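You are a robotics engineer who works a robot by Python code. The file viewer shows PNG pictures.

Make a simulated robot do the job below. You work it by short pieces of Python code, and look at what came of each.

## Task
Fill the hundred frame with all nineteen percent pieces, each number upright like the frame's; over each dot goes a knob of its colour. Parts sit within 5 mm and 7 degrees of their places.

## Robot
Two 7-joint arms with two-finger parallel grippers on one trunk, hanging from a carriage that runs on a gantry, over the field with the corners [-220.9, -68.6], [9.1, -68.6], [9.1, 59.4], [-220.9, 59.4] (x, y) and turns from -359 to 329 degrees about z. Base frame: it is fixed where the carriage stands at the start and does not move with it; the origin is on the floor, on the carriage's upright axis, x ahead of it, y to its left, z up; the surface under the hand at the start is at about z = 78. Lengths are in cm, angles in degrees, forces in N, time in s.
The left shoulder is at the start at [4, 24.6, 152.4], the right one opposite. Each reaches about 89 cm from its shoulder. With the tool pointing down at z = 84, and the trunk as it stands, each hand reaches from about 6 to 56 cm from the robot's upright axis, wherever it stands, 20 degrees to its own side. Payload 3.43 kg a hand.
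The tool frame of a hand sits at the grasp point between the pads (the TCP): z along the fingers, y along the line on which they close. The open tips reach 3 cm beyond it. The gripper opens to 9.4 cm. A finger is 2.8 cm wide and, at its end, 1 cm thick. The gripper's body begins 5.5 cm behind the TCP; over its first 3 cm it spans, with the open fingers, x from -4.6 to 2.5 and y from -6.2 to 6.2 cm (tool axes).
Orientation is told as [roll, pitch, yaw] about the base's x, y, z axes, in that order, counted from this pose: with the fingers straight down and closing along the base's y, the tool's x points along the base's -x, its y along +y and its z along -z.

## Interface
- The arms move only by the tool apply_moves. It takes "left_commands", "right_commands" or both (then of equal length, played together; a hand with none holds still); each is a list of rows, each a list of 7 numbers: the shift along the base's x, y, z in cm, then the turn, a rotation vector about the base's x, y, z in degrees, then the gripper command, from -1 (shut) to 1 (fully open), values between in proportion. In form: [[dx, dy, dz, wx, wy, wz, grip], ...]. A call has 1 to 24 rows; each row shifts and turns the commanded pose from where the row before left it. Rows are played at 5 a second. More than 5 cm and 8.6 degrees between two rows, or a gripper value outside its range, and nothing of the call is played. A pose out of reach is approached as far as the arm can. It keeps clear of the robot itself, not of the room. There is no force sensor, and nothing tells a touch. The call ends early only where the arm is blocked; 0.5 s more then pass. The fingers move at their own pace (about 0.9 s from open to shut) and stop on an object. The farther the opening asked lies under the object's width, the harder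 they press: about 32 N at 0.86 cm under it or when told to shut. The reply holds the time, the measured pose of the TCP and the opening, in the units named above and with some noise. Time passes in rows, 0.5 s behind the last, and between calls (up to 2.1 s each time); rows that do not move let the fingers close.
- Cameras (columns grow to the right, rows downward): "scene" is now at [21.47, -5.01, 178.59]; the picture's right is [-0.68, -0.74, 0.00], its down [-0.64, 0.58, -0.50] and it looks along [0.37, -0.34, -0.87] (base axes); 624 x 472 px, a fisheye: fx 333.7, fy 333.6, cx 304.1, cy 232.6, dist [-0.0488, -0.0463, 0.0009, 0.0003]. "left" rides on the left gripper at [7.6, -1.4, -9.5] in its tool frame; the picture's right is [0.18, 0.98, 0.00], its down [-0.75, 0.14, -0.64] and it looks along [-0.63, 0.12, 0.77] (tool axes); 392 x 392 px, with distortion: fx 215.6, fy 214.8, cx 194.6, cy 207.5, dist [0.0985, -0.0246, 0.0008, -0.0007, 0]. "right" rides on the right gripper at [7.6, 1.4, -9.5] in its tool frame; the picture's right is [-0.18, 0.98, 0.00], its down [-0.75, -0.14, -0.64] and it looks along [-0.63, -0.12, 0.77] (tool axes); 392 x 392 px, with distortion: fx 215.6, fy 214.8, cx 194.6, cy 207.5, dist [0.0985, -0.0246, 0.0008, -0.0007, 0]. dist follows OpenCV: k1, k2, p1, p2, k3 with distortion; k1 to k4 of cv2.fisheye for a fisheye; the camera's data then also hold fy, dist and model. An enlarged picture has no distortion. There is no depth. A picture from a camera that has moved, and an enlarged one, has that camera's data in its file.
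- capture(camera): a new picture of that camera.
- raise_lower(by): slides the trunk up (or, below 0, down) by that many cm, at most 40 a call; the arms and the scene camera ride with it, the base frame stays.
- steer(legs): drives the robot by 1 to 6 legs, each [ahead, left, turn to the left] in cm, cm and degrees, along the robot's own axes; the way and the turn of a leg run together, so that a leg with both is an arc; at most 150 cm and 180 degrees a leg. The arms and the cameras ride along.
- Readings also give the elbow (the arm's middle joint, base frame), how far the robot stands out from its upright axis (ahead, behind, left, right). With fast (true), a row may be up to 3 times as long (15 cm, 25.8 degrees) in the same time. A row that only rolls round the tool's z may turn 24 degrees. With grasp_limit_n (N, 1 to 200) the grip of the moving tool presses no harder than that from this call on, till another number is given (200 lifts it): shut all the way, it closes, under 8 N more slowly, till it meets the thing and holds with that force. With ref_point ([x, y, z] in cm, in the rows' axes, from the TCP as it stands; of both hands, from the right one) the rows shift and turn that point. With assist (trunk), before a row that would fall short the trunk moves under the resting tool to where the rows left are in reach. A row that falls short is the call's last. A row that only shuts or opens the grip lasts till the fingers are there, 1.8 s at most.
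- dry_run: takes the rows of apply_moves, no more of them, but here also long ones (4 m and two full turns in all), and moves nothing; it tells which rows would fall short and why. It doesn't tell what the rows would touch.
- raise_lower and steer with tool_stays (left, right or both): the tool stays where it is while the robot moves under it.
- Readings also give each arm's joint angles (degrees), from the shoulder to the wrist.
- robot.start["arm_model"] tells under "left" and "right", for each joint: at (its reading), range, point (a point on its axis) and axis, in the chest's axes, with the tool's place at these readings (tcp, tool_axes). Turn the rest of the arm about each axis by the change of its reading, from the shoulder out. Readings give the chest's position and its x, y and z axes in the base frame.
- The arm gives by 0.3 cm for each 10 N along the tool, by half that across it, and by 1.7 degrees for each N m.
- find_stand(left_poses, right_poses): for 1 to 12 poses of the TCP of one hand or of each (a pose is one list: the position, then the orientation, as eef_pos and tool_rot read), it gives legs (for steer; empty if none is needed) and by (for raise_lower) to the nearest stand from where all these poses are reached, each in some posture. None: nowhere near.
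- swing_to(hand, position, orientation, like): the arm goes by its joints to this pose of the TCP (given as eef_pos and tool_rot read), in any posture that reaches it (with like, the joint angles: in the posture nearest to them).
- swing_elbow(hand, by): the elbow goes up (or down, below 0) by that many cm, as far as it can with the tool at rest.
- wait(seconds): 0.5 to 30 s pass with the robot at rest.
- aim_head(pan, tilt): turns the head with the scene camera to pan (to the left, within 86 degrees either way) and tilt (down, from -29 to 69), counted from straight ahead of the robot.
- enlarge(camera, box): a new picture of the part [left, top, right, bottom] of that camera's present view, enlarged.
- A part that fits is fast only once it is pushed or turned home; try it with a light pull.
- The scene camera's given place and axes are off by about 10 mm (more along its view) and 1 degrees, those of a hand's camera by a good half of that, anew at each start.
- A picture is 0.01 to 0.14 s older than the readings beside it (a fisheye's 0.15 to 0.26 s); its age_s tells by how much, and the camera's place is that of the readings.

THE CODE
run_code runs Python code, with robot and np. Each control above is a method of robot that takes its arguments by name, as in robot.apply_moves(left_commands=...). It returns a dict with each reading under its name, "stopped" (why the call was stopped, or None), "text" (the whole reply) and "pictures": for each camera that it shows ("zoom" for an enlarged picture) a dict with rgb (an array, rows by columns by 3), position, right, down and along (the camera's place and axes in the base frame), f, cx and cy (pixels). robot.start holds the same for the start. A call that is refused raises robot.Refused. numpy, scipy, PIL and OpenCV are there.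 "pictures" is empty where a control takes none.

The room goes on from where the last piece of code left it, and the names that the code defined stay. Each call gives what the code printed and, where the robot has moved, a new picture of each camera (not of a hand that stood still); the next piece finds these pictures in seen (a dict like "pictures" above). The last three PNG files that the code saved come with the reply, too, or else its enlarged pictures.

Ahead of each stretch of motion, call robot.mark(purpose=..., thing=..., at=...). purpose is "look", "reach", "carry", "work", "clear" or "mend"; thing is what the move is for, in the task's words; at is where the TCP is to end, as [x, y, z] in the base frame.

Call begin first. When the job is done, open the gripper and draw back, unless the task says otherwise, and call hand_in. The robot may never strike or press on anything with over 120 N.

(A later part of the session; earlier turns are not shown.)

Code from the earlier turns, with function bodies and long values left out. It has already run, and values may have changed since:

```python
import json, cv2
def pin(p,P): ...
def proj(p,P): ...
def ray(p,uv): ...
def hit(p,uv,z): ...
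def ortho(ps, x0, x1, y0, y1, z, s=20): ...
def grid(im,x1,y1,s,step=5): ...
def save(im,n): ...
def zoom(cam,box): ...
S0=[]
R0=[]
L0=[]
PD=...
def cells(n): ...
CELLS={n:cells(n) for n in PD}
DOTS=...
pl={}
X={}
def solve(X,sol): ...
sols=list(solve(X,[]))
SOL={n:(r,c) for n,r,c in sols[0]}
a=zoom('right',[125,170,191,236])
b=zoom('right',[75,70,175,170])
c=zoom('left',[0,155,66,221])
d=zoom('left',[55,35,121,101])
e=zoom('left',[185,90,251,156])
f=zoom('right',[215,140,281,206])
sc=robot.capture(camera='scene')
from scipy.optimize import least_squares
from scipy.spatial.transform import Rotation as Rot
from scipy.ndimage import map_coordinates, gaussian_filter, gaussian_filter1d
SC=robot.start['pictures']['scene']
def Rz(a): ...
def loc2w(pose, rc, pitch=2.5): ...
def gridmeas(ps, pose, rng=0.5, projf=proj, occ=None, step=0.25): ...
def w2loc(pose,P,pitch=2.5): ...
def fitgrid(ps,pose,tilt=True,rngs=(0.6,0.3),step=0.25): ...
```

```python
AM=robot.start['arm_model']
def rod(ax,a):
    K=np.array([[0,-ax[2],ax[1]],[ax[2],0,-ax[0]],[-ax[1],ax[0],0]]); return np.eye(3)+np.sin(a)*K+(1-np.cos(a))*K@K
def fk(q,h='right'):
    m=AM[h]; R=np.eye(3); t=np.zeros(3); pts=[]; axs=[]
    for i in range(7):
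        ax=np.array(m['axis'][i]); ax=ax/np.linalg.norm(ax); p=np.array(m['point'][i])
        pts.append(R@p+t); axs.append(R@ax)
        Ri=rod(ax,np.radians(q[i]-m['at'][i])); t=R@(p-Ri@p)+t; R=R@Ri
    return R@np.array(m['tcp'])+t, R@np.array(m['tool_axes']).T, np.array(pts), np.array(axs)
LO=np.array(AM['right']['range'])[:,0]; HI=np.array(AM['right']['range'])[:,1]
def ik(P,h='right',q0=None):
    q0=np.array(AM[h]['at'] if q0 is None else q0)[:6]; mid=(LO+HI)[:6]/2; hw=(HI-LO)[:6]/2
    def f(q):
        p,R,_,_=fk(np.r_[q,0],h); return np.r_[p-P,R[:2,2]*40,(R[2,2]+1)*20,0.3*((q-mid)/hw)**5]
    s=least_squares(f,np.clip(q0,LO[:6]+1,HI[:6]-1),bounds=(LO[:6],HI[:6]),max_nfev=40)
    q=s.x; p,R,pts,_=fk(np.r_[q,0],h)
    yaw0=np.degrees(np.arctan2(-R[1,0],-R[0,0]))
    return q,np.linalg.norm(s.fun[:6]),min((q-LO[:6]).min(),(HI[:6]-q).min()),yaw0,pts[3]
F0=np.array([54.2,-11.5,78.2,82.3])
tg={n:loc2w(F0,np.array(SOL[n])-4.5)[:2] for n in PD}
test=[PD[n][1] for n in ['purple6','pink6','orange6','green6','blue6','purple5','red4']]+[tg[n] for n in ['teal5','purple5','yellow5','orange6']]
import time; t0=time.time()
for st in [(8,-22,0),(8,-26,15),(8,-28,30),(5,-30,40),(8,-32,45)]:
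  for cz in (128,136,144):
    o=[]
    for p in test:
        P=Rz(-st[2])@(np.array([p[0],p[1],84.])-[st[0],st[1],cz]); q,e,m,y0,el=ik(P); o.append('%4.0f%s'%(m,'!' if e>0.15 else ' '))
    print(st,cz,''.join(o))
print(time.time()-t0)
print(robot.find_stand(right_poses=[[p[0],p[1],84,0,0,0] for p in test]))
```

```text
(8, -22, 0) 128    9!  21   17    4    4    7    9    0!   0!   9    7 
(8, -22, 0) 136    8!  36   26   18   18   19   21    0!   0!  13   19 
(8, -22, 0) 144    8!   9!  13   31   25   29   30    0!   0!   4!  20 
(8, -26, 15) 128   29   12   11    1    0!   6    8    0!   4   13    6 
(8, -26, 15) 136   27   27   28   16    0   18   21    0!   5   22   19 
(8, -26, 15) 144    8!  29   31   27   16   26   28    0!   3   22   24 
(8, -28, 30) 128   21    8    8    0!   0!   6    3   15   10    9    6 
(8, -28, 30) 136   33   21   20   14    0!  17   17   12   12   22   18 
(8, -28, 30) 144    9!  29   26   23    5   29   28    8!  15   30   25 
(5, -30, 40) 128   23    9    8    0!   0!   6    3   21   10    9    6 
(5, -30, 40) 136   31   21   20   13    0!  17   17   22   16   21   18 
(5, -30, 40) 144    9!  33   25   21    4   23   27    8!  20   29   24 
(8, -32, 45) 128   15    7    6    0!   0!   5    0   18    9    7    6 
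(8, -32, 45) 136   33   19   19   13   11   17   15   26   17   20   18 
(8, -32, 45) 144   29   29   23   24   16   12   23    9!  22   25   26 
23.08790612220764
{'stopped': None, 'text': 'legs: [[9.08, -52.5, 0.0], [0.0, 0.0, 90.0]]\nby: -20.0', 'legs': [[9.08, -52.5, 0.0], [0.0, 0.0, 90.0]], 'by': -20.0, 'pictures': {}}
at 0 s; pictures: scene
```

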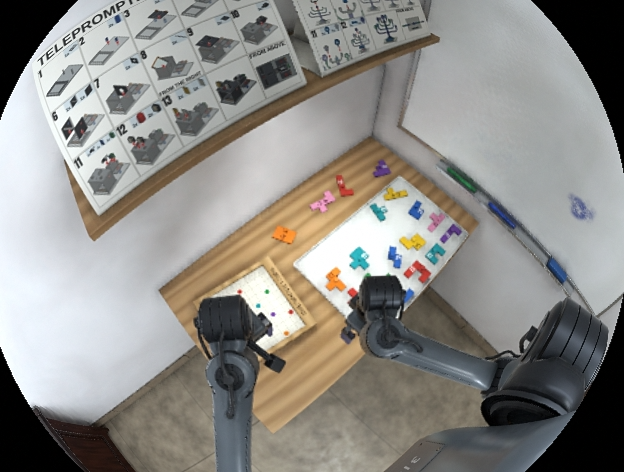

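```python
def outline(n):
    # list of edges (p0,p1,normal) in (row,col) cell units relative to knob cell's centre, with flags for corner kind
    cs=set(CELLS[n]); E=[]
    for (r,c) in cs:
        for nr,nc in ((1,0),(-1,0),(0,1),(0,-1)):
            if (r+nr,c+nc) in cs: continue
            E.append((np.array([r+nr*.5,c+nc*.5]),np.array([nr,nc],float),np.array([-nc,nr],float)))
    return E
OUT={n:outline(n) for n in PD}
def inside(n,rc,c=0.0):
    cs=CELLS[n]; m=np.zeros(rc.shape[:-1],bool)
    for a,b in cs: m|=(abs(rc[...,0]-a)<=.5-c)&(abs(rc[...,1]-b)<=.5-c)
    return m
def ppts(pose,rc,dz=0.0):
    # pose x,y,z,phi[,tx,ty]; tilt about base x,y (deg) round the knob's foot
    P=loc2w([0,0,0,pose[3]],rc); P=P+np.array([0,0,1.])*np.asarray(dz)[...,None]
    if len(pose)>4: P=P@Rot.from_rotvec(np.radians([pose[4],pose[5],0])).as_matrix().T
    return P+np.asarray(pose[:3])
KH=2.0;KR=0.7;TH=1.0;CL=0.06
def edgemeas(p,n,pose,rng,th=None,cl=None,mask=None,bottom=True,ts=(-.3,-.15,0,.15,.3)):
    th=TH if th is None else th; cl=CL if cl is None else cl
    img=p['rgb'].astype(float); h,w=img.shape[:2]; C=p['position']; out=[]
    offs=np.arange(-rng,rng+1e-6,0.005); al=np.linspace(-0.15,0.15,7)
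    for m,nr,tn in OUT[n]:
        nw=loc2w([0,0,0,pose[3]],nr)/2.5
        for t in ts:
            q=m+tn*t-nr*cl/2.5; P=ppts(pose,q); v=C-P; face=(v@nw)/v[2]
            for dz in (0,-th):
                if dz<0 and (face<0.1 or not bottom): continue
                if 0<face*th<rng*0.7 and dz==0 and rng>0.1: continue
                P=ppts(pose,q,dz); v=C-P
                # hidden by the knob or by the piece itself?
                zz=np.linspace(0,KH,12); W=P+v*((pose[2]+zz-P[2])/v[2])[:,None]
                if np.linalg.norm(W[:,:2]-np.asarray(pose[:2]),axis=1).min()<KR+0.25+rng*.5: continue
                if dz<0:
                    zz=np.linspace(-th*0.8,0,6); W=P+v*((pose[2]+zz-P[2])/v[2])[:,None]
                    if inside(n,w2loc(pose[:4],W),-0.0).sum()>1: continue
                Q=q+nr*offs[:,None,None]/2.5+tn*al[None,:,None]/2.5
                uv=proj(p,ppts(pose,Q,np.full(Q.shape[:2],dz)))
                if uv.min()<1 or uv[...,0].max()>w-2 or uv[...,1].max()>h-2: continue
                if mask is not None and mask(p,uv): continue
                pr=np.stack([map_coordinates(img[...,k],[uv[...,1],uv[...,0]],order=1).mean(1) for k in range(3)],1)
                ppc=np.linalg.norm(uv[-1,3]-uv[0,3])/(2*rng)
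                sg=max(1.0/ppc/0.005,1.5)
                g=np.linalg.norm(gaussian_filter1d(pr,sg,axis=0,order=1,mode='nearest'),axis=1)/0.005/ppc
                i=np.argmax(g*(1-0.5*(offs/rng)**2))
                while 0<i<len(g)-1 and g[i+1]>g[i]: i+=1
                while 0<i<len(g)-1 and g[i-1]>g[i]: i-=1
                if i<2 or i>len(g)-3 or g[i]<2.0: continue
                o=offs[i]+0.005*0.5*(g[i-1]-g[i+1])/(g[i-1]-2*g[i]+g[i+1]-1e-9)
                out.append(dict(q=m+tn*t,nr=nr,bot=dz<0,uv=proj(p,ppts(pose,q+nr*o/2.5,dz)),g=g[i],face=face))
    return out
def edgeres(p,M,pose,th,cl,D=None,C=None):
    if D is None: D=ray(p,np.array([m['uv'] for m in M]))
    if C is None: C=p['position']
    q=np.array([m['q'] for m in M]); nr=np.array([m['nr'] for m in M]); dz=-th*np.array([m['bot'] for m in M],float)
    c=C-np.asarray(pose[:3])
    if len(pose)>4:
        R=Rot.from_rotvec(np.radians([pose[4],pose[5],0])).as_matrix(); c=c@R; D=D@R
    W=c+D*((dz-c[2])/D[:,2])[:,None]
    return ((w2loc([0,0,0,pose[3]],W)-q)*nr).sum(1)*2.5+cl
def draw(p,n,pose,M=None,th=None,cl=None,sc=2,im=None):
    th=TH if th is None else th; cl=CL if cl is None else cl
    if im is None: im=cv2.resize(p['rgb'],None,fx=sc,fy=sc,interpolation=cv2.INTER_CUBIC)
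    T=lambda uv:tuple(int(x) for x in np.round((uv+.5)*sc-.5))
    for m,nr,tn in OUT[n]:
        a=proj(p,ppts(pose,m-nr*cl/2.5+tn*.42)); b=proj(p,ppts(pose,m-nr*cl/2.5-tn*.42)); cv2.line(im,T(a),T(b),(0,255,0),1)
    for m in M or []: cv2.circle(im,T(m['uv']),2,(0,0,255) if m['bot'] else (255,0,255),-1)
    return im
def fitpiece(p,n,pose,free='xyp',rngs=(0.5,0.25,0.12),th=None,cl=None,mask=None,bottom=True,verbose=True):
    v=np.r_[pose[:4],(pose[4:6] if len(pose)>4 else [0,0]),TH if th is None else th,CL if cl is None else cl].astype(float)
    for j,rng in enumerate(rngs):
        fr=free if j>0 or len(rngs)==1 else [f for f in free if f in 'xyp']
        idx=['xyzpabtc'.index(f) for f in fr]
        M=edgemeas(p,n,v[:6],rng,v[6],v[7],mask,bottom); D=ray(p,np.array([m['uv'] for m in M]))
        def f(u):
            w=v.copy(); w[idx]=u; return edgeres(p,M,w[:6],w[6],w[7],D)
        s=least_squares(f,v[idx],loss='cauchy',f_scale=max(0.01,rng/8)); v[idx]=s.x
    if verbose: print(n,len(M),v.round(3),'med',np.median(abs(s.fun)).round(4),'inl',(abs(s.fun)<0.03).mean().round(2))
    return v,M
ims=[]
for n,xy,pic in [('orange5',(44.2,-39.0),a),('green6',(25.9,-37.9),b),('orange6',(68.4,-39.3),c)]:
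    v,M=fitpiece(pic,n,[xy[0],xy[1],78.8,PD[n][2]],free='xyzptc',rngs=(0.6,0.4,0.25,0.12)); ims.append(draw(pic,n,v[:6],M,v[6],v[7]))
save(np.hstack(ims[:2]),'o.png'); save(ims[2],'o2.png')
```

```text
orange5 85 [ 4.5213e+01 -3.9479e+01  7.7770e+01  8.9921e+01  0.0000e+00  0.0000e+00
  1.1860e+00  3.1000e-02] med 0.0037 inl 0.8
green6 102 [ 2.6076e+01 -3.8225e+01  7.7704e+01 -8.5000e-02  0.0000e+00  0.0000e+00
  1.0390e+00  4.2000e-02] med 0.0052 inl 0.87
Traceback (most recent call last):
  File "code9", line 84, in <module>
    v,M=fitpiece(pic,n,[xy[0],xy[1],78.8,PD[n][2]],free='xyzptc',rngs=(0.6,0.4,0.25,0.12)); ims.append(draw(pic,n,v[:6],M,v[6],v[7]))
        ~~~~~~~~^^^^^^^^^^^^^^^^^^^^^^^^^^^^^^^^^^^^^^^^^^^^^^^^^^^^^^^^^^^^^^^^^^^^^^^^^^
  File "code9", line 76, in fitpiece
    M=edgemeas(p,n,v[:6],rng,v[6],v[7],mask,bottom); D=ray(p,np.array([m['uv'] for m in M]))
                                                       ~~~^^^^^^^^^^^^^^^^^^^^^^^^^^^^^^^^^^
  File "code2", line 27, in ray
    return n[...,0:1]*p['right']+n[...,1:2]*p['down']+p['along']
           ~~~~~~~~~~^~~~~~~~~~~
ValueError: operands could not be broadcast together with shapes (0,) (3,)
at 0 s; pictures: none, as the robot has not moved
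```

```python
np.set_printoptions(suppress=True,linewidth=160)
save(np.hstack(ims[:2]),'o.png')
ZA,ZB,ZC=a,b,c
for z0 in (78.5,79,79.5):
  for n,xy,pic in [('orange5',(44.2,-39.0),ZA),('green6',(25.9,-37.9),ZB)]:
    P=hit(pic,proj(pic,[45.213,-39.479,77.77] if n=='orange5' else [26.076,-38.225,77.70]),z0)
    v,M=fitpiece(pic,n,[P[0],P[1],z0,PD[n][2]],free='xyptc',rngs=(0.25,0.12))
im=draw(ZC,'orange6',[68.4,-39.3,79,-155]); save(im,'o2.png')
```

```text
orange5 85 [ 44.63  -39.219  78.5    89.572   0.      0.      1.081   0.065] med 0.0184 inl 0.62
green6 80 [ 25.919 -38.018  78.5    -0.088   0.      0.      1.021   0.07 ] med 0.0056 inl 0.59
orange5 85 [ 44.23  -38.995  79.     89.806   0.      0.      1.133   0.109] med 0.0155 inl 0.59
green6 75 [ 25.694 -37.906  79.     -0.062   0.      0.      0.922   0.059] med 0.0116 inl 0.6
orange5 85 [ 43.832 -38.869  79.5    88.766   0.      0.      1.08    0.088] med 0.0238 inl 0.55
green6 76 [ 25.583 -37.576  79.5    -0.084   0.      0.      0.853   0.082] med 0.0119 inl 0.68
at 0 s; pictures: o.png, o2.png
```

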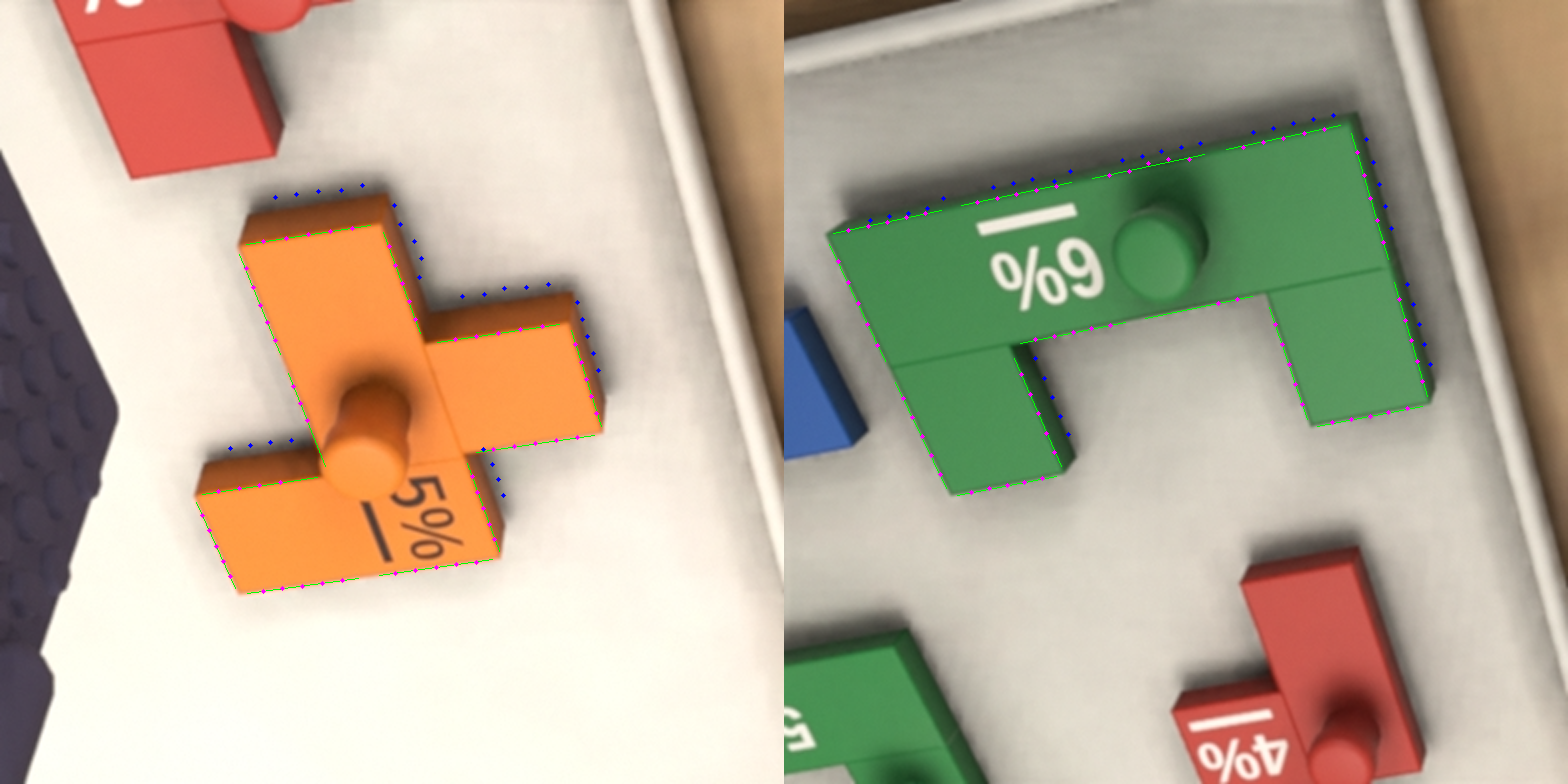

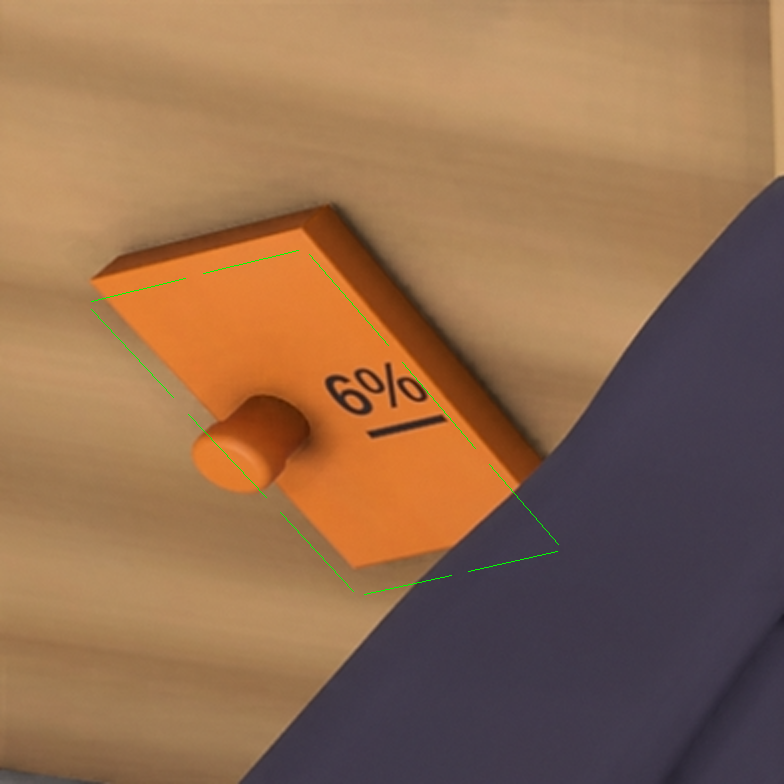

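```python
SZ={}; SP={}
for n in PD:
    if n in ('red4','green5','green6','blue6'): continue
    x,y=PD[n][1]; cc=loc2w([x,y,79,PD[n][2]],np.mean(CELLS[n],0))
    u,v=proj(SC,cc); SZ[n]=zoom('scene',[u-52,v-52,u+52,v+52])
def coarse(p,n,pose,r=1.5,dphi=8,st=0.15):
    # colour-edge score search in a rectified view
    s=16; x,y,z,ph=pose[:4]; H=12
    im=ortho(p,x-H,x+H,y-H,y+H,z,s).astype(np.float32); im=cv2.GaussianBlur(im,(0,0),0.8)
    pk=np.median(np.array([im[int((x+H-P[0])*s),int((y+H-P[1])*s)] for P in loc2w(pose,np.array(CELLS[n]))]),0)
    ch=lambda a:a/(a.sum(-1,keepdims=True)+20)
    m=np.exp(-(np.linalg.norm(ch(im)-ch(pk),axis=-1)/0.06)**2-((im.sum(-1)-pk.sum())/(0.25*pk.sum()))**2).astype(np.float32)
    best=None; h=H-r; N=int(2*h*s)
    xs=h-(np.arange(N)+.5)/s; XX,YY=np.meshgrid(xs,xs,indexing='ij'); W=np.stack([XX,YY,0*XX],-1)
    for d in np.arange(-dphi,dphi+.1,1.):
        rc=w2loc([0,0,0,ph+d],W); T=inside(n,rc).astype(np.float32); T=T*2-cv2.dilate(T,np.ones((9,9),np.uint8))
        R=cv2.matchTemplate(m,T,cv2.TM_CCORR); _,mx,_,l=cv2.minMaxLoc(R)
        if best is None or mx>best[0]: best=(mx,[x+r-l[1]/s,y+r-l[0]/s,z,ph+d])
    return np.array(best[1])
ims=[]
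for n in SZ:
    P=hit(SZ[n],proj(SZ[n],[*PD[n][1],78.5]),77.5)
    p0=coarse(SZ[n],n,[P[0],P[1],77.5,PD[n][2]])
    v,M=fitpiece(SZ[n],n,p0,free='xyzpc',rngs=(0.3,0.2,0.12),bottom=False); SP[n]=v
    im=draw(SZ[n],n,v[:6],M,v[6],v[7]); ims.append(im[624-190:624+190,624-190:624+190])
ims.append(ims[0]*0)
save(np.vstack([np.hstack(ims[i:i+4]) for i in range(0,16,4)]),'o.png')
```

```text
orange6 46 [  69.505  -40.262   76.598 -154.618    0.       0.       1.       0.049] med 0.0024 inl 1.0
pink6 65 [  69.67   -60.108   76.257 -103.725    0.       0.       1.       0.033] med 0.0026 inl 1.0
red5 56 [  69.615  -69.166   76.922 -123.176    0.       0.       1.       0.034] med 0.0062 inl 1.0
purple6 54 [ 66.714 -88.913  76.327 156.118   0.      0.      1.      0.022] med 0.0035 inl 1.0
teal4 48 [ 52.699 -71.054  76.881 -15.67    0.      0.      1.      0.017] med 0.0043 inl 1.0
yellow5 57 [  53.673  -81.698   76.706 -116.85     0.       0.       1.       0.013] med 0.0037 inl 1.0
orange5 56 [ 44.063 -39.973  77.028  89.893   0.      0.      1.      0.027] med 0.0033 inl 0.98
teal6 60 [ 44.115 -51.395  76.83   -0.098   0.      0.      1.      0.029] med 0.0026 inl 0.98
blue5 40 [ 43.989 -84.124  76.474 -81.911   0.      0.      1.      0.   ] med 0.0033 inl 1.0
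blue4 50 [ 37.188 -60.729  77.03  -58.078   0.      0.      1.      0.027] med 0.0056 inl 0.8
yellow6 58 [ 35.52  -71.486  76.768  -3.415   0.      0.      1.      0.018] med 0.0077 inl 1.0
pink5 59 [ 33.887 -86.794  76.557  -0.072   0.      0.      1.      0.05 ] med 0.0055 inl 0.98
red6 45 [ 26.166 -65.239  76.728 -90.175   0.      0.      1.      0.026] med 0.0035 inl 1.0
teal5 45 [ 27.409 -74.17   76.616  -0.144   0.      0.      1.      0.017] med 0.0023 inl 1.0
purple5 40 [ 27.405 -86.885  76.464 -90.063   0.      0.      1.      0.012] med 0.0025 inl 1.0
at 0 s; pictures: o.png
```

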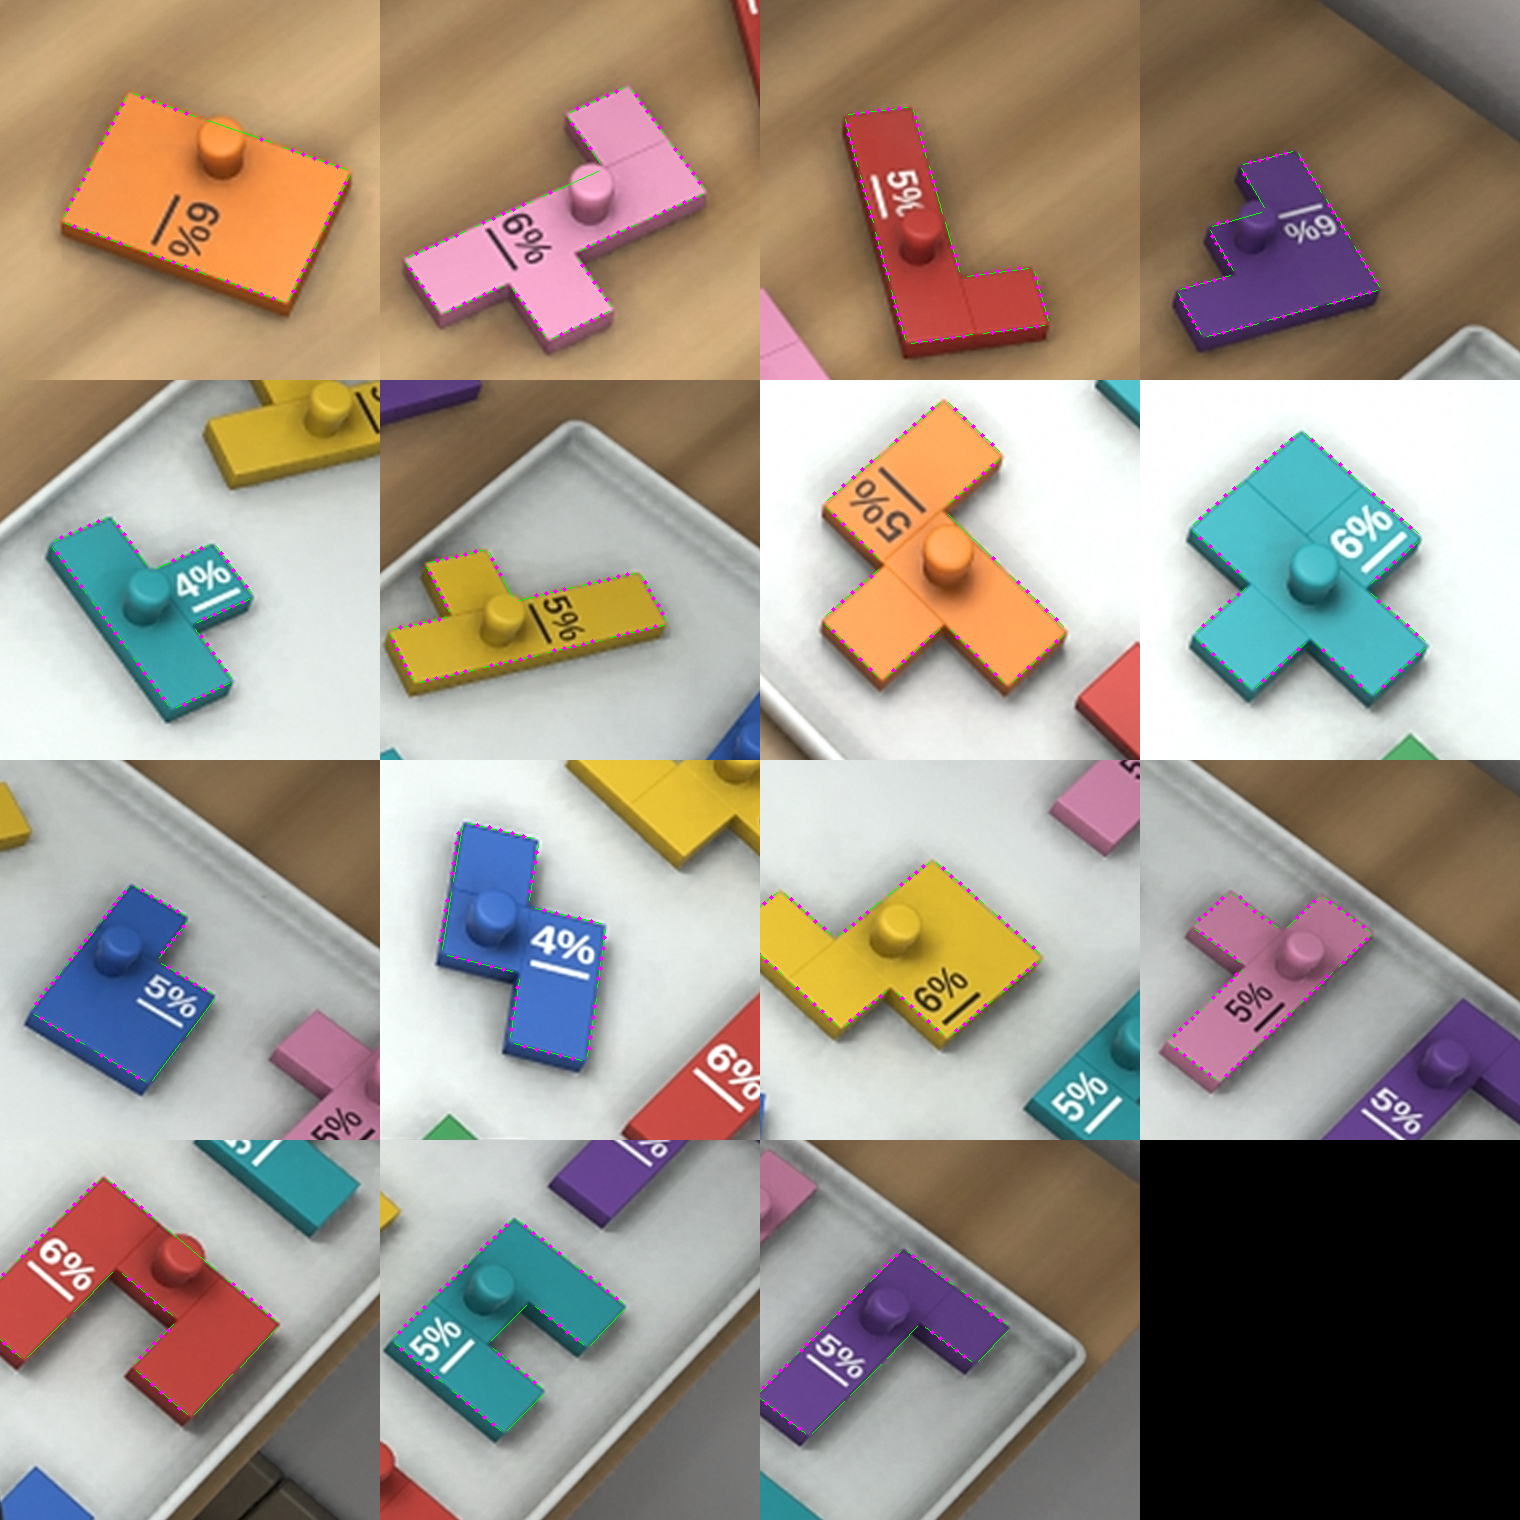

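```python
def toolR(rpy): return Rot.from_euler('xyz',rpy,degrees=True).as_matrix()@np.diag([-1.,1,-1])
Rt=toolR(robot.start['right_tool_rot']); Pt=np.array(robot.start['right_eef_pos'])
RC=robot.start['pictures']['right']
print('cam in tool',Rt.T@(RC['position']-Pt),Rt.T@RC['right'],Rt.T@RC['down'],Rt.T@RC['along'])
ims=[]
FZ=[zoom('right',[80,160,146,226]),zoom('right',[245,135,311,201])]
for p,sg in zip(FZ,(-1,1)):
    im=cv2.resize(p['rgb'],None,fx=2,fy=2,interpolation=cv2.INTER_CUBIC); im=np.clip(255*(im/255.)**0.6,0,255).astype(np.uint8)
    for x in (-1.4,0,1.4):
        for z in (3,2,1):
            uv=proj(p,Pt+Rt@np.array([x,sg*4.69,z]))*2+.5; cv2.circle(im,tuple(int(t) for t in uv),3,(255,0,0),-1)
    ims.append(im)
save(np.hstack(ims),'o.png')
p=zoom('right',[0,120,392,330]); save(cv2.resize(np.clip(255*(p['rgb']/255.)**0.6,0,255).astype(np.uint8),None,fx=3,fy=3,interpolation=cv2.INTER_CUBIC),'o2.png')
for i in range(4):
    r=robot.capture(camera='right'); print({k:v for k,v in r.items() if k not in('pictures','text')},r['pictures']['right']['position'],r['pictures']['right']['along'])
```

```text
cam in tool [ 7.53375695  1.49       -9.31316306] [-0.1835992   0.983       0.00062044] [-0.75471953 -0.1406     -0.64078374] [-0.62986107 -0.1181      0.76770048]
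{'stopped': None, 'taken': ''} [ 19.47 -26.88 111.7 ] [ 0.6312 -0.1181 -0.7666]
{'stopped': None, 'taken': ''} [ 19.47 -26.88 111.7 ] [ 0.6312 -0.1181 -0.7666]
{'stopped': None, 'taken': ''} [ 19.47 -26.88 111.7 ] [ 0.6312 -0.1181 -0.7666]
{'stopped': None, 'taken': ''} [ 19.47 -26.88 111.7 ] [ 0.6312 -0.1181 -0.7666]
at 0 s; pictures: o.png, o2.png
```

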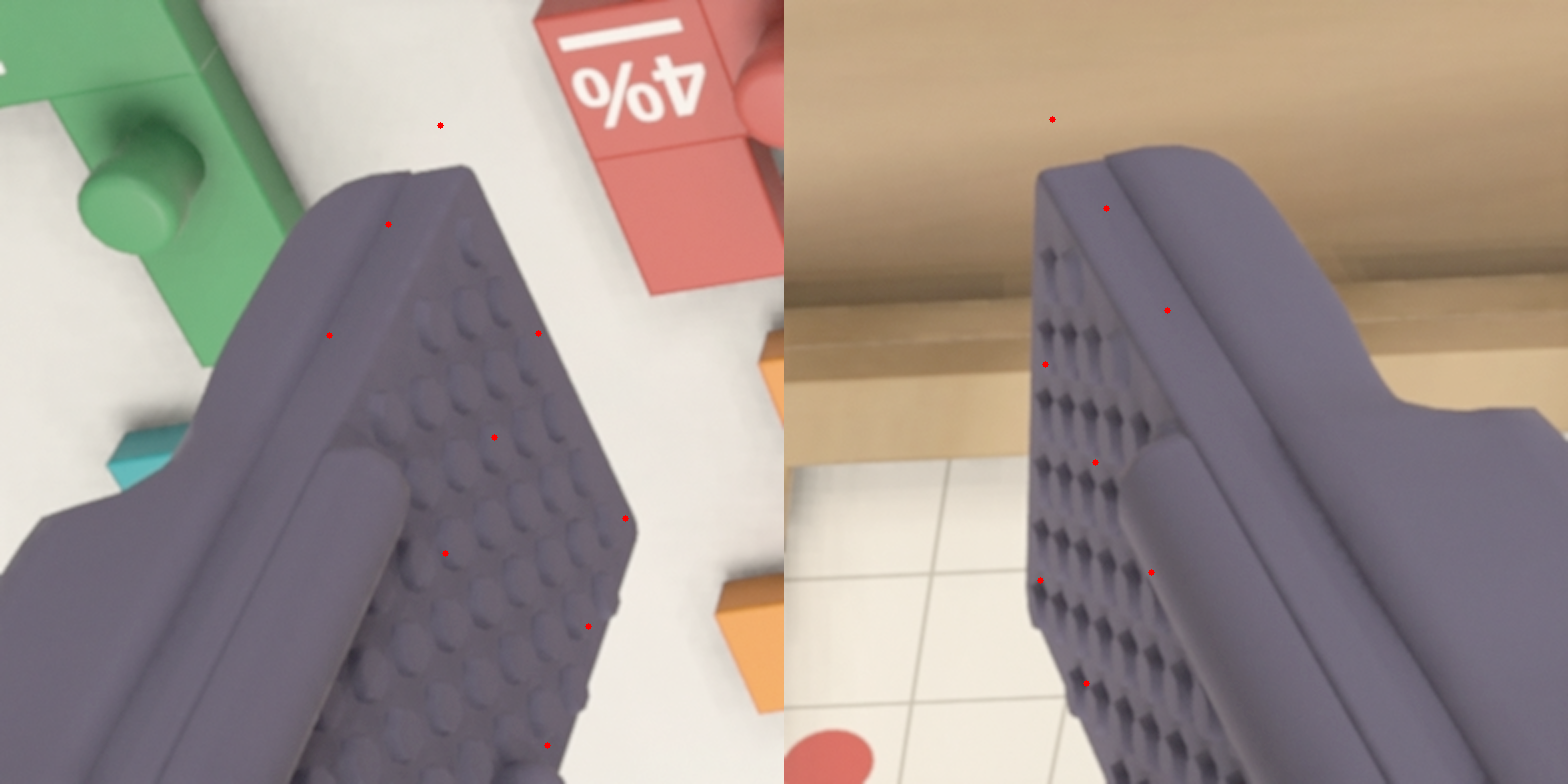

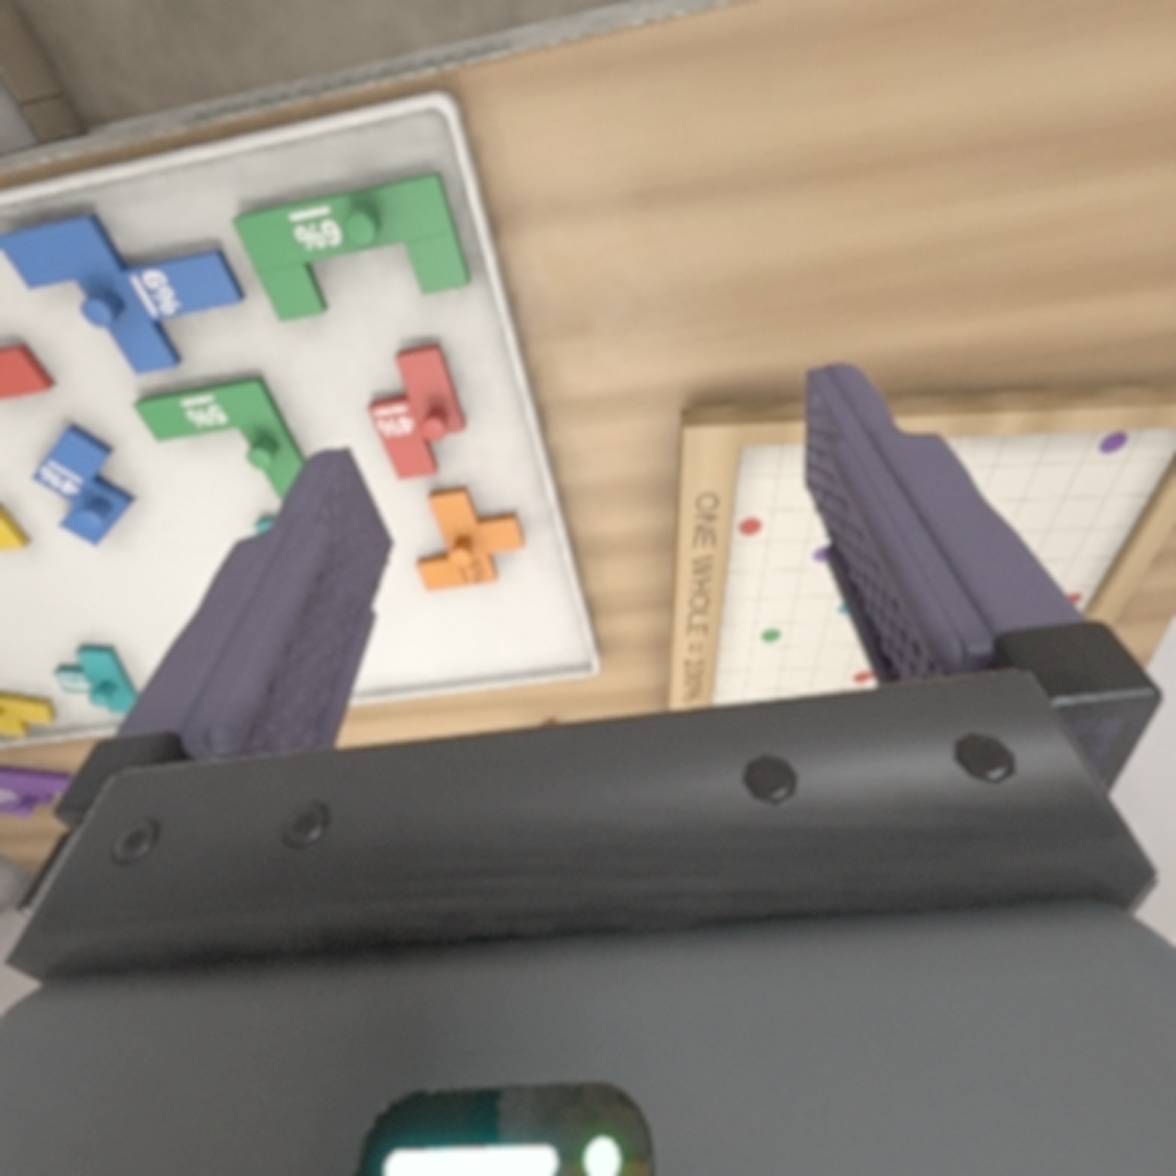

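```python
tips=[(FZ[0],(468/2,167/2),1,-1),(FZ[0],(637/2,532/2),-1,-1),(FZ[1],((1040-784)/2,172/2),1,1),(FZ[1],((1029-784)/2,620/2),-1,1)]
def f(v):
    o=[]
    for p,uv,sx,sy in tips:
        q=dict(p); q['position']=v[:3]; o+=list(proj(q,np.array([sx*-v[3],sy*4.69,-3.0]))-uv)
    return o
s=least_squares(f,[-7.6,1.4,9.5,1.3]); print(s.x,s.fun)
def emu(st,cz,poses,cur=(27.06,-28.33,102.44,0.)):
    rows=[]; c=np.array(cur)
    for p in poses:
        P=Rz(-st[2])@(np.array(p[:3])-[st[0],st[1],0])+[0,0,152.53-cz]; w=np.r_[P,p[3]-st[2]]; d=w-c; c=w
        rows.append([d[0],d[1],d[2],0,0,d[3],1])
    return robot.dry_run(right_commands=[[float(x) for x in r] for r in rows])
r=emu((8,-32,45),138,[(45,-55,92,0),(27,-85,90,-60),(27,-85,83,-60),(27,-85,90,-60),(43,-1,90,110),(43,-1,83,110),(43,-1,90,110),(26,-38,90,0),(26,-38,83,0),(26,-38,90,0),(58,-10,90,82),(58,-10,83,82)])
print(r)
```

```text
[-7.86756834  1.51717758  9.41669941  1.37343927] [-1.18106139  0.45006232  2.14318179  5.01132637 -0.48023268  0.07702624 -0.21617028 -5.19798966]
{'stopped': None, 'text': "right hand would fall short: row 2, 3, 4, 5, 6, 7, 8, 11, 12 (row 2: the arm would meet the robot's body; short by 27.5 cm and 47.0 degrees; another posture of the arm reaches the last pose; with assist the robot looks for a place from which the rows are in reach)", 'right hand would fall short': "row 2, 3, 4, 5, 6, 7, 8, 11, 12 (row 2: the arm would meet the robot's body; short by 27.5 cm and 47.0 degrees; another posture of the arm reaches the last pose; with assist the robot looks for a place from which the rows are in reach)", 'pictures': {}}
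at 0 s; pictures: scene
```

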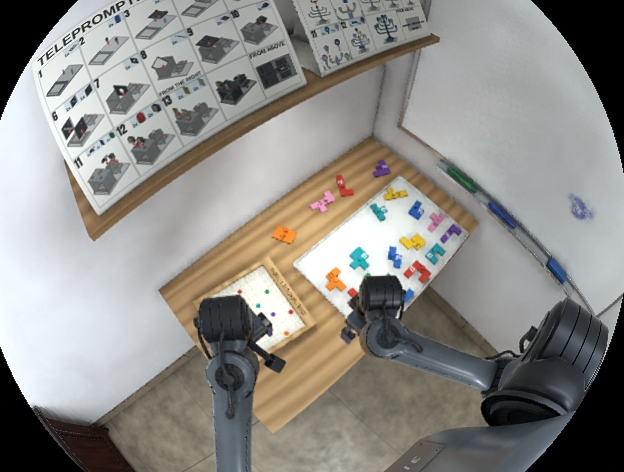

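```python
def emu(st,cz,poses,cur=(27.06,-28.33,102.44,0.)):
    rows=[[0,0,8,0,0,0,1]]; c=np.array(cur)+[0,0,8,0]
    for p in poses:
        P=Rz(-st[2])@(np.array(p[:3])-[st[0],st[1],0])+[0,0,152.53-cz]; w=np.r_[P,p[3]-st[2]]; d=w-c; c=w
        rows.append([d[0],d[1],d[2],0,0,d[3],1])
    L=[[-21,40,2,0,0,45,1]]+[[0,0,0,0,0,0,1]]*len(poses)
    r=robot.dry_run(right_commands=[[float(x) for x in r] for r in rows],left_commands=L)
    return r['text']
tests={'pu5':[(45,-55,90,0),(27,-85,90,-60),(27,-85,83,-60),(27,-85,90,-60),(43,-1,90,110),(43,-1,83,110)],
 'te5':[(45,-55,90,0),(27,-73,90,-30),(27,-73,83,-30),(27,-73,90,-30),(64,-2,90,52),(64,-2,83,52)],
 'pu6':[(45,-55,90,0),(66,-87,90,30),(66,-87,83,30),(66,-87,90,30),(49,-17,90,-43),(49,-17,83,-43)],
 'gr6':[(45,-40,90,0),(26,-38,90,0),(26,-38,83,0),(26,-38,90,0),(58,-10,90,82),(58,-10,83,82)],
 'bl6':[(45,-40,90,0),(26,-51,90,0),(26,-51,83,0),(26,-51,90,0),(46,-9,90,-8),(46,-9,83,-8)]}
t0=time.time()
for st,cz in [((8,-24,20),136),((8,-26,28),136),((8,-20,12),134)]:
    for k,v in tests.items(): print(st,cz,k,emu(st,cz,v)[:190])
print(time.time()-t0)
```

```text
(8, -24, 20) 136 pu5 left hand would fall short: row 1, 2, 3, 4, 5, 6, 7 (row 1: joint 4 at its end (1 is at the shoulder); short by 9.8 cm and 10.0 degrees; the last pose is in reach with the trunk moved by 5.0
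(8, -24, 20) 136 te5 left hand would fall short: row 1, 2, 3, 4, 5, 6, 7 (row 1: joint 4 at its end (1 is at the shoulder); short by 9.8 cm and 10.0 degrees; the last pose is in reach with the trunk moved by 5.0
(8, -24, 20) 136 pu6 left hand would fall short: row 1, 2, 3, 4, 5, 6, 7 (row 1: joint 4 at its end (1 is at the shoulder); short by 9.8 cm and 10.0 degrees; the last pose is in reach with the trunk moved by 5.0
(8, -24, 20) 136 gr6 left hand would fall short: row 1, 2, 3, 4, 5, 6, 7 (row 1: joint 4 at its end (1 is at the shoulder); short by 9.8 cm and 10.0 degrees; the last pose is in reach with the trunk moved by 5.0
(8, -24, 20) 136 bl6 left hand would fall short: row 1, 2, 3, 4, 5, 6, 7 (row 1: joint 4 at its end (1 is at the shoulder); short by 9.8 cm and 10.0 degrees; the last pose is in reach with the trunk moved by 5.0
(8, -26, 28) 136 pu5 left hand would fall short: row 1, 2, 3, 4, 5, 6, 7 (row 1: joint 4 at its end (1 is at the shoulder); short by 9.8 cm and 10.0 degrees; the last pose is in reach with the trunk moved by 5.0
(8, -26, 28) 136 te5 left hand would fall short: row 1, 2, 3, 4, 5, 6, 7 (row 1: joint 4 at its end (1 is at the shoulder); short by 9.8 cm and 10.0 degrees; the last pose is in reach with the trunk moved by 5.0
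(8, -26, 28) 136 pu6 left hand would fall short: row 1, 2, 3, 4, 5, 6, 7 (row 1: joint 4 at its end (1 is at the shoulder); short by 9.8 cm and 10.0 degrees; the last pose is in reach with the trunk moved by 5.0
(8, -26, 28) 136 gr6 left hand would fall short: row 1, 2, 3, 4, 5, 6, 7 (row 1: joint 4 at its end (1 is at the shoulder); short by 9.8 cm and 10.0 degrees; the last pose is in reach with the trunk moved by 5.0
(8, -26, 28) 136 bl6 left hand would fall short: row 1, 2, 3, 4, 5, 6, 7 (row 1: joint 4 at its end (1 is at the shoulder); short by 9.8 cm and 10.0 degrees; the last pose is in reach with the trunk moved by 5.0
(8, -20, 12) 134 pu5 left hand would fall short: row 1, 2, 3, 4, 5, 6, 7 (row 1: joint 4 at its end (1 is at the shoulder); short by 9.8 cm and 10.0 degrees; the last pose is in reach with the trunk moved by 5.0
(8, -20, 12) 134 te5 left hand would fall short: row 1, 2, 3, 4, 5, 6, 7 (row 1: joint 4 at its end (1 is at the shoulder); short by 9.8 cm and 10.0 degrees; the last pose is in reach with the trunk moved by 5.0
(8, -20, 12) 134 pu6 left hand would fall short: row 1, 2, 3, 4, 5, 6, 7 (row 1: joint 4 at its end (1 is at the shoulder); short by 9.8 cm and 10.0 degrees; the last pose is in reach with the trunk moved by 5.0
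(8, -20, 12) 134 gr6 left hand would fall short: row 1, 2, 3, 4, 5, 6, 7 (row 1: joint 4 at its end (1 is at the shoulder); short by 9.8 cm and 10.0 degrees; the last pose is in reach with the trunk moved by 5.0
(8, -20, 12) 134 bl6 left hand would fall short: row 1, 2, 3, 4, 5, 6, 7 (row 1: joint 4 at its end (1 is at the shoulder); short by 9.8 cm and 10.0 degrees; the last pose is in reach with the trunk moved by 5.0
40.70981550216675
at 0 s; pictures: scene
```

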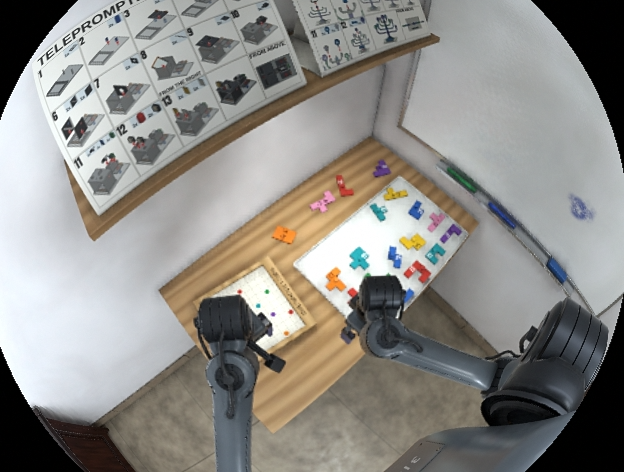

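```python
def emu(st,cz,poses,cur=(27.06,-28.33,102.44,0.)):
    rows=[[10,0,8,0,0,0,1]]; c=np.array(cur)+[10,0,8,0]
    for p in poses:
        P=Rz(-st[2])@(np.array(p[:3])-[st[0],st[1],0])+[0,0,152.53-cz]; w=np.r_[P,p[3]-st[2]]; d=w-c; c=w
        rows.append([d[0],d[1],d[2],0,0,d[3],1])
    L=[[-6,50,-3,0,0,45,1]]+[[0,0,0,0,0,0,1]]*len(poses)
    r=robot.dry_run(right_commands=[[float(x) for x in r] for r in rows],left_commands=L)
    return r['text']
for st,cz in [((8,-24,20),136),((8,-26,28),136),((8,-20,12),134)]:
    for k,v in tests.items(): print(st,cz,k,emu(st,cz,v)[:230])
```

```text
(8, -24, 20) 136 pu5 left hand would fall short: row 1, 2, 3, 4, 5, 6, 7 (row 1: the arm would meet the robot's body; short by 17.0 cm and 15.0 degrees; another posture of the arm reaches the last pose; with assist the robot looks for a place from whi
(8, -24, 20) 136 te5 left hand would fall short: row 1, 2, 3, 4, 5, 6, 7 (row 1: the arm would meet the robot's body; short by 17.0 cm and 15.0 degrees; another posture of the arm reaches the last pose; with assist the robot looks for a place from whi
(8, -24, 20) 136 pu6 left hand would fall short: row 1, 2, 3, 4, 5, 6, 7 (row 1: the arm would meet the robot's body; short by 17.0 cm and 15.0 degrees; another posture of the arm reaches the last pose; with assist the robot looks for a place from whi
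(8, -24, 20) 136 gr6 left hand would fall short: row 1, 2, 3, 4, 5, 6, 7 (row 1: the arm would meet the robot's body; short by 17.0 cm and 15.0 degrees; another posture of the arm reaches the last pose; with assist the robot looks for a place from whi
(8, -24, 20) 136 bl6 left hand would fall short: row 1, 2, 3, 4, 5, 6, 7 (row 1: the arm would meet the robot's body; short by 17.0 cm and 15.0 degrees; another posture of the arm reaches the last pose; with assist the robot looks for a place from whi
(8, -26, 28) 136 pu5 left hand would fall short: row 1, 2, 3, 4, 5, 6, 7 (row 1: the arm would meet the robot's body; short by 17.0 cm and 15.0 degrees; another posture of the arm reaches the last pose; with assist the robot looks for a place from whi
(8, -26, 28) 136 te5 left hand would fall short: row 1, 2, 3, 4, 5, 6, 7 (row 1: the arm would meet the robot's body; short by 17.0 cm and 15.0 degrees; another posture of the arm reaches the last pose; with assist the robot looks for a place from whi
(8, -26, 28) 136 pu6 left hand would fall short: row 1, 2, 3, 4, 5, 6, 7 (row 1: the arm would meet the robot's body; short by 17.0 cm and 15.0 degrees; another posture of the arm reaches the last pose; with assist the robot looks for a place from whi
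(8, -26, 28) 136 gr6 left hand would fall short: row 1, 2, 3, 4, 5, 6, 7 (row 1: the arm would meet the robot's body; short by 17.0 cm and 15.0 degrees; another posture of the arm reaches the last pose; with assist the robot looks for a place from whi
(8, -26, 28) 136 bl6 left hand would fall short: row 1, 2, 3, 4, 5, 6, 7 (row 1: the arm would meet the robot's body; short by 17.0 cm and 15.0 degrees; another posture of the arm reaches the last pose; with assist the robot looks for a place from whi
(8, -20, 12) 134 pu5 left hand would fall short: row 1, 2, 3, 4, 5, 6, 7 (row 1: the arm would meet the robot's body; short by 17.0 cm and 15.0 degrees; another posture of the arm reaches the last pose; with assist the robot looks for a place from whi
(8, -20, 12) 134 te5 left hand would fall short: row 1, 2, 3, 4, 5, 6, 7 (row 1: the arm would meet the robot's body; short by 17.0 cm and 15.0 degrees; another posture of the arm reaches the last pose; with assist the robot looks for a place from whi
(8, -20, 12) 134 pu6 left hand would fall short: row 1, 2, 3, 4, 5, 6, 7 (row 1: the arm would meet the robot's body; short by 17.0 cm and 15.0 degrees; another posture of the arm reaches the last pose; with assist the robot looks for a place from whi
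(8, -20, 12) 134 gr6 left hand would fall short: row 1, 2, 3, 4, 5, 6, 7 (row 1: the arm would meet the robot's body; short by 17.0 cm and 15.0 degrees; another posture of the arm reaches the last pose; with assist the robot looks for a place from whi
(8, -20, 12) 134 bl6 left hand would fall short: row 1, 2, 3, 4, 5, 6, 7 (row 1: the arm would meet the robot's body; short by 17.0 cm and 15.0 degrees; another posture of the arm reaches the last pose; with assist the robot looks for a place from whi
at 0 s; pictures: scene
```

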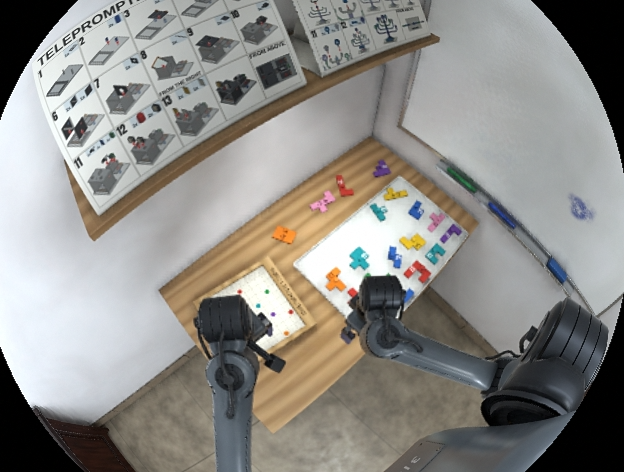

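```python
for L in ([-8,30,-3,0,0,30,1],[-12,32,-8,0,0,30,1],[-18,30,-12,0,0,30,1],[0,38,0,0,0,30,1]):
    print(L,robot.dry_run(left_commands=[L])['text'][:150])
def emu(st,cz,poses,cur=(27.06,-28.33,102.44,0.)):
    rows=[[10,0,8,0,0,0,1]]; c=np.array(cur)+[10,0,8,0]
    for p in poses:
        P=Rz(-st[2])@(np.array(p[:3])-[st[0],st[1],0])+[0,0,152.53-cz]; w=np.r_[P,p[3]-st[2]]; d=w-c; c=w
        rows.append([d[0],d[1],d[2],0,0,d[3],1])
    L=[[-8,30,-3,0,0,30,1]]+[[0,0,0,0,0,0,1]]*len(poses)
    r=robot.dry_run(right_commands=[[float(x) for x in r] for r in rows],left_commands=L)
    return r.get('right hand would fall short','ok')
for st,cz in [((8,-24,20),136),((8,-26,28),136),((8,-20,12),134)]:
    for k,v in tests.items(): print(st,cz,k,emu(st,cz,v)[:150])
```

```text
[-8, 30, -3, 0, 0, 30, 1] every row is in reach
[-12, 32, -8, 0, 0, 30, 1] every row is in reach
[-18, 30, -12, 0, 0, 30, 1] every row is in reach
[0, 38, 0, 0, 0, 30, 1] left hand would fall short: row 1 (row 1: the arm would meet the robot's body; short by 10.4 cm and 9.0 degrees; another posture of the arm reaches th
(8, -24, 20) 136 pu5 row 1, 2, 3, 4, 5, 6, 7 (row 1: the arm would meet the robot's body; short by 9.2 cm and 0.0 degrees; the last pose is in reach with the trunk moved b
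(8, -24, 20) 136 te5 row 1, 2, 3, 4, 5, 6, 7 (row 1: the arm would meet the robot's body; short by 9.2 cm and 0.0 degrees; the last pose is in reach with the trunk moved b
(8, -24, 20) 136 pu6 row 1, 2, 3, 4, 5, 6 (row 1: the arm would meet the robot's body; short by 9.2 cm and 0.0 degrees; the last pose is in reach with the trunk moved by -
(8, -24, 20) 136 gr6 row 1, 2, 6, 7 (row 1: the arm would meet the robot's body; short by 9.2 cm and 0.0 degrees; another posture of the arm reaches the last pose; with as
(8, -24, 20) 136 bl6 row 1, 2, 3, 4, 5 (row 1: the arm would meet the robot's body; short by 9.2 cm and 0.0 degrees; the last pose is in reach with the trunk moved by -40.
(8, -26, 28) 136 pu5 row 1, 2, 3, 4, 5, 6, 7 (row 1: the arm would meet the robot's body; short by 9.2 cm and 0.0 degrees; the last pose is in reach with the trunk moved b
(8, -26, 28) 136 te5 row 1, 2, 3, 4, 5, 6 (row 1: the arm would meet the robot's body; short by 9.2 cm and 0.0 degrees; another posture of the arm reaches the last pose; w
(8, -26, 28) 136 pu6 row 1, 2, 3, 4, 5, 6 (row 1: the arm would meet the robot's body; short by 9.2 cm and 0.0 degrees; the last pose is in reach with the trunk moved by -
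(8, -26, 28) 136 gr6 row 1, 2, 6, 7 (row 1: the arm would meet the robot's body; short by 9.2 cm and 0.0 degrees; another posture of the arm reaches the last pose; with as
(8, -26, 28) 136 bl6 row 1, 2, 3, 4, 5 (row 1: the arm would meet the robot's body; short by 9.2 cm and 0.0 degrees; the last pose is in reach with the trunk moved by -40.
(8, -20, 12) 134 pu5 row 1, 2, 3, 5, 6, 7 (row 1: the arm would meet the robot's body; short by 9.2 cm and 0.0 degrees; the last pose is in reach with the trunk moved by -
(8, -20, 12) 134 te5 row 1, 2, 3, 4, 6, 7 (row 1: the arm would meet the robot's body; short by 9.2 cm and 0.0 degrees; the last pose is in reach with the trunk moved by -
(8, -20, 12) 134 pu6 row 1, 2, 3, 4, 5, 6 (row 1: the arm would meet the robot's body; short by 9.2 cm and 0.0 degrees; the last pose is in reach with the trunk moved by -
(8, -20, 12) 134 gr6 row 1, 2, 3, 6, 7 (row 1: the arm would meet the robot's body; short by 9.2 cm and 0.0 degrees; another posture of the arm reaches the last pose; with
(8, -20, 12) 134 bl6 row 1, 2, 3, 4 (row 1: the arm would meet the robot's body; short by 9.2 cm and 0.0 degrees; the last pose is in reach with the trunk moved by -40.0 c
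at 0 s; pictures: scene
```

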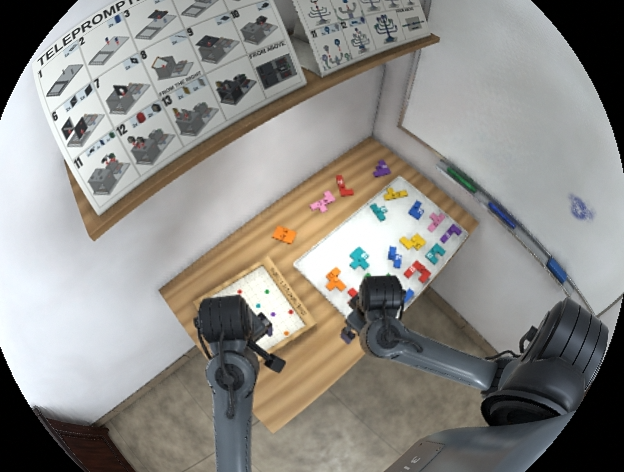

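```python
for R in ([10,0,8,0,0,0,1],[10,0,0,0,0,0,1],[0,0,8,0,0,0,1],[0,-15,0,0,0,0,1],[10,-15,0,0,0,0,1],[20,-20,-4,0,0,0,1],[0,-15,8,0,0,0,1],[0,0,0,0,0,-60,1],[0,0,0,0,0,60,1],[-10,-30,-3,0,0,-60,1]):
    print(R,robot.dry_run(right_commands=[R])['text'][:260])
```

```text
[10, 0, 8, 0, 0, 0, 1] right hand would fall short: row 1 (row 1: the arm would meet the robot's body; short by 9.5 cm and 0.0 degrees; another posture of the arm reaches the last pose; with assist the robot looks for a place from which the rows are in reach)
[10, 0, 0, 0, 0, 0, 1] every row is in reach
[0, 0, 8, 0, 0, 0, 1] right hand would fall short: row 1 (row 1: the arm would meet the robot's body; short by 5.0 cm and 0.0 degrees; another posture of the arm reaches the last pose; with assist the robot looks for a place from which the rows are in reach)
[0, -15, 0, 0, 0, 0, 1] every row is in reach
[10, -15, 0, 0, 0, 0, 1] every row is in reach
[20, -20, -4, 0, 0, 0, 1] every row is in reach
[0, -15, 8, 0, 0, 0, 1] right hand would fall short: row 1 (row 1: the arm would meet the robot's body; short by 9.6 cm and 0.0 degrees; another posture of the arm reaches the last pose; with assist the robot looks for a place from which the rows are in reach)
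[0, 0, 0, 0, 0, -60, 1] every row is in reach
[0, 0, 0, 0, 0, 60, 1] every row is in reach
[-10, -30, -3, 0, 0, -60, 1] every row is in reach
at 0 s; pictures: scene
```

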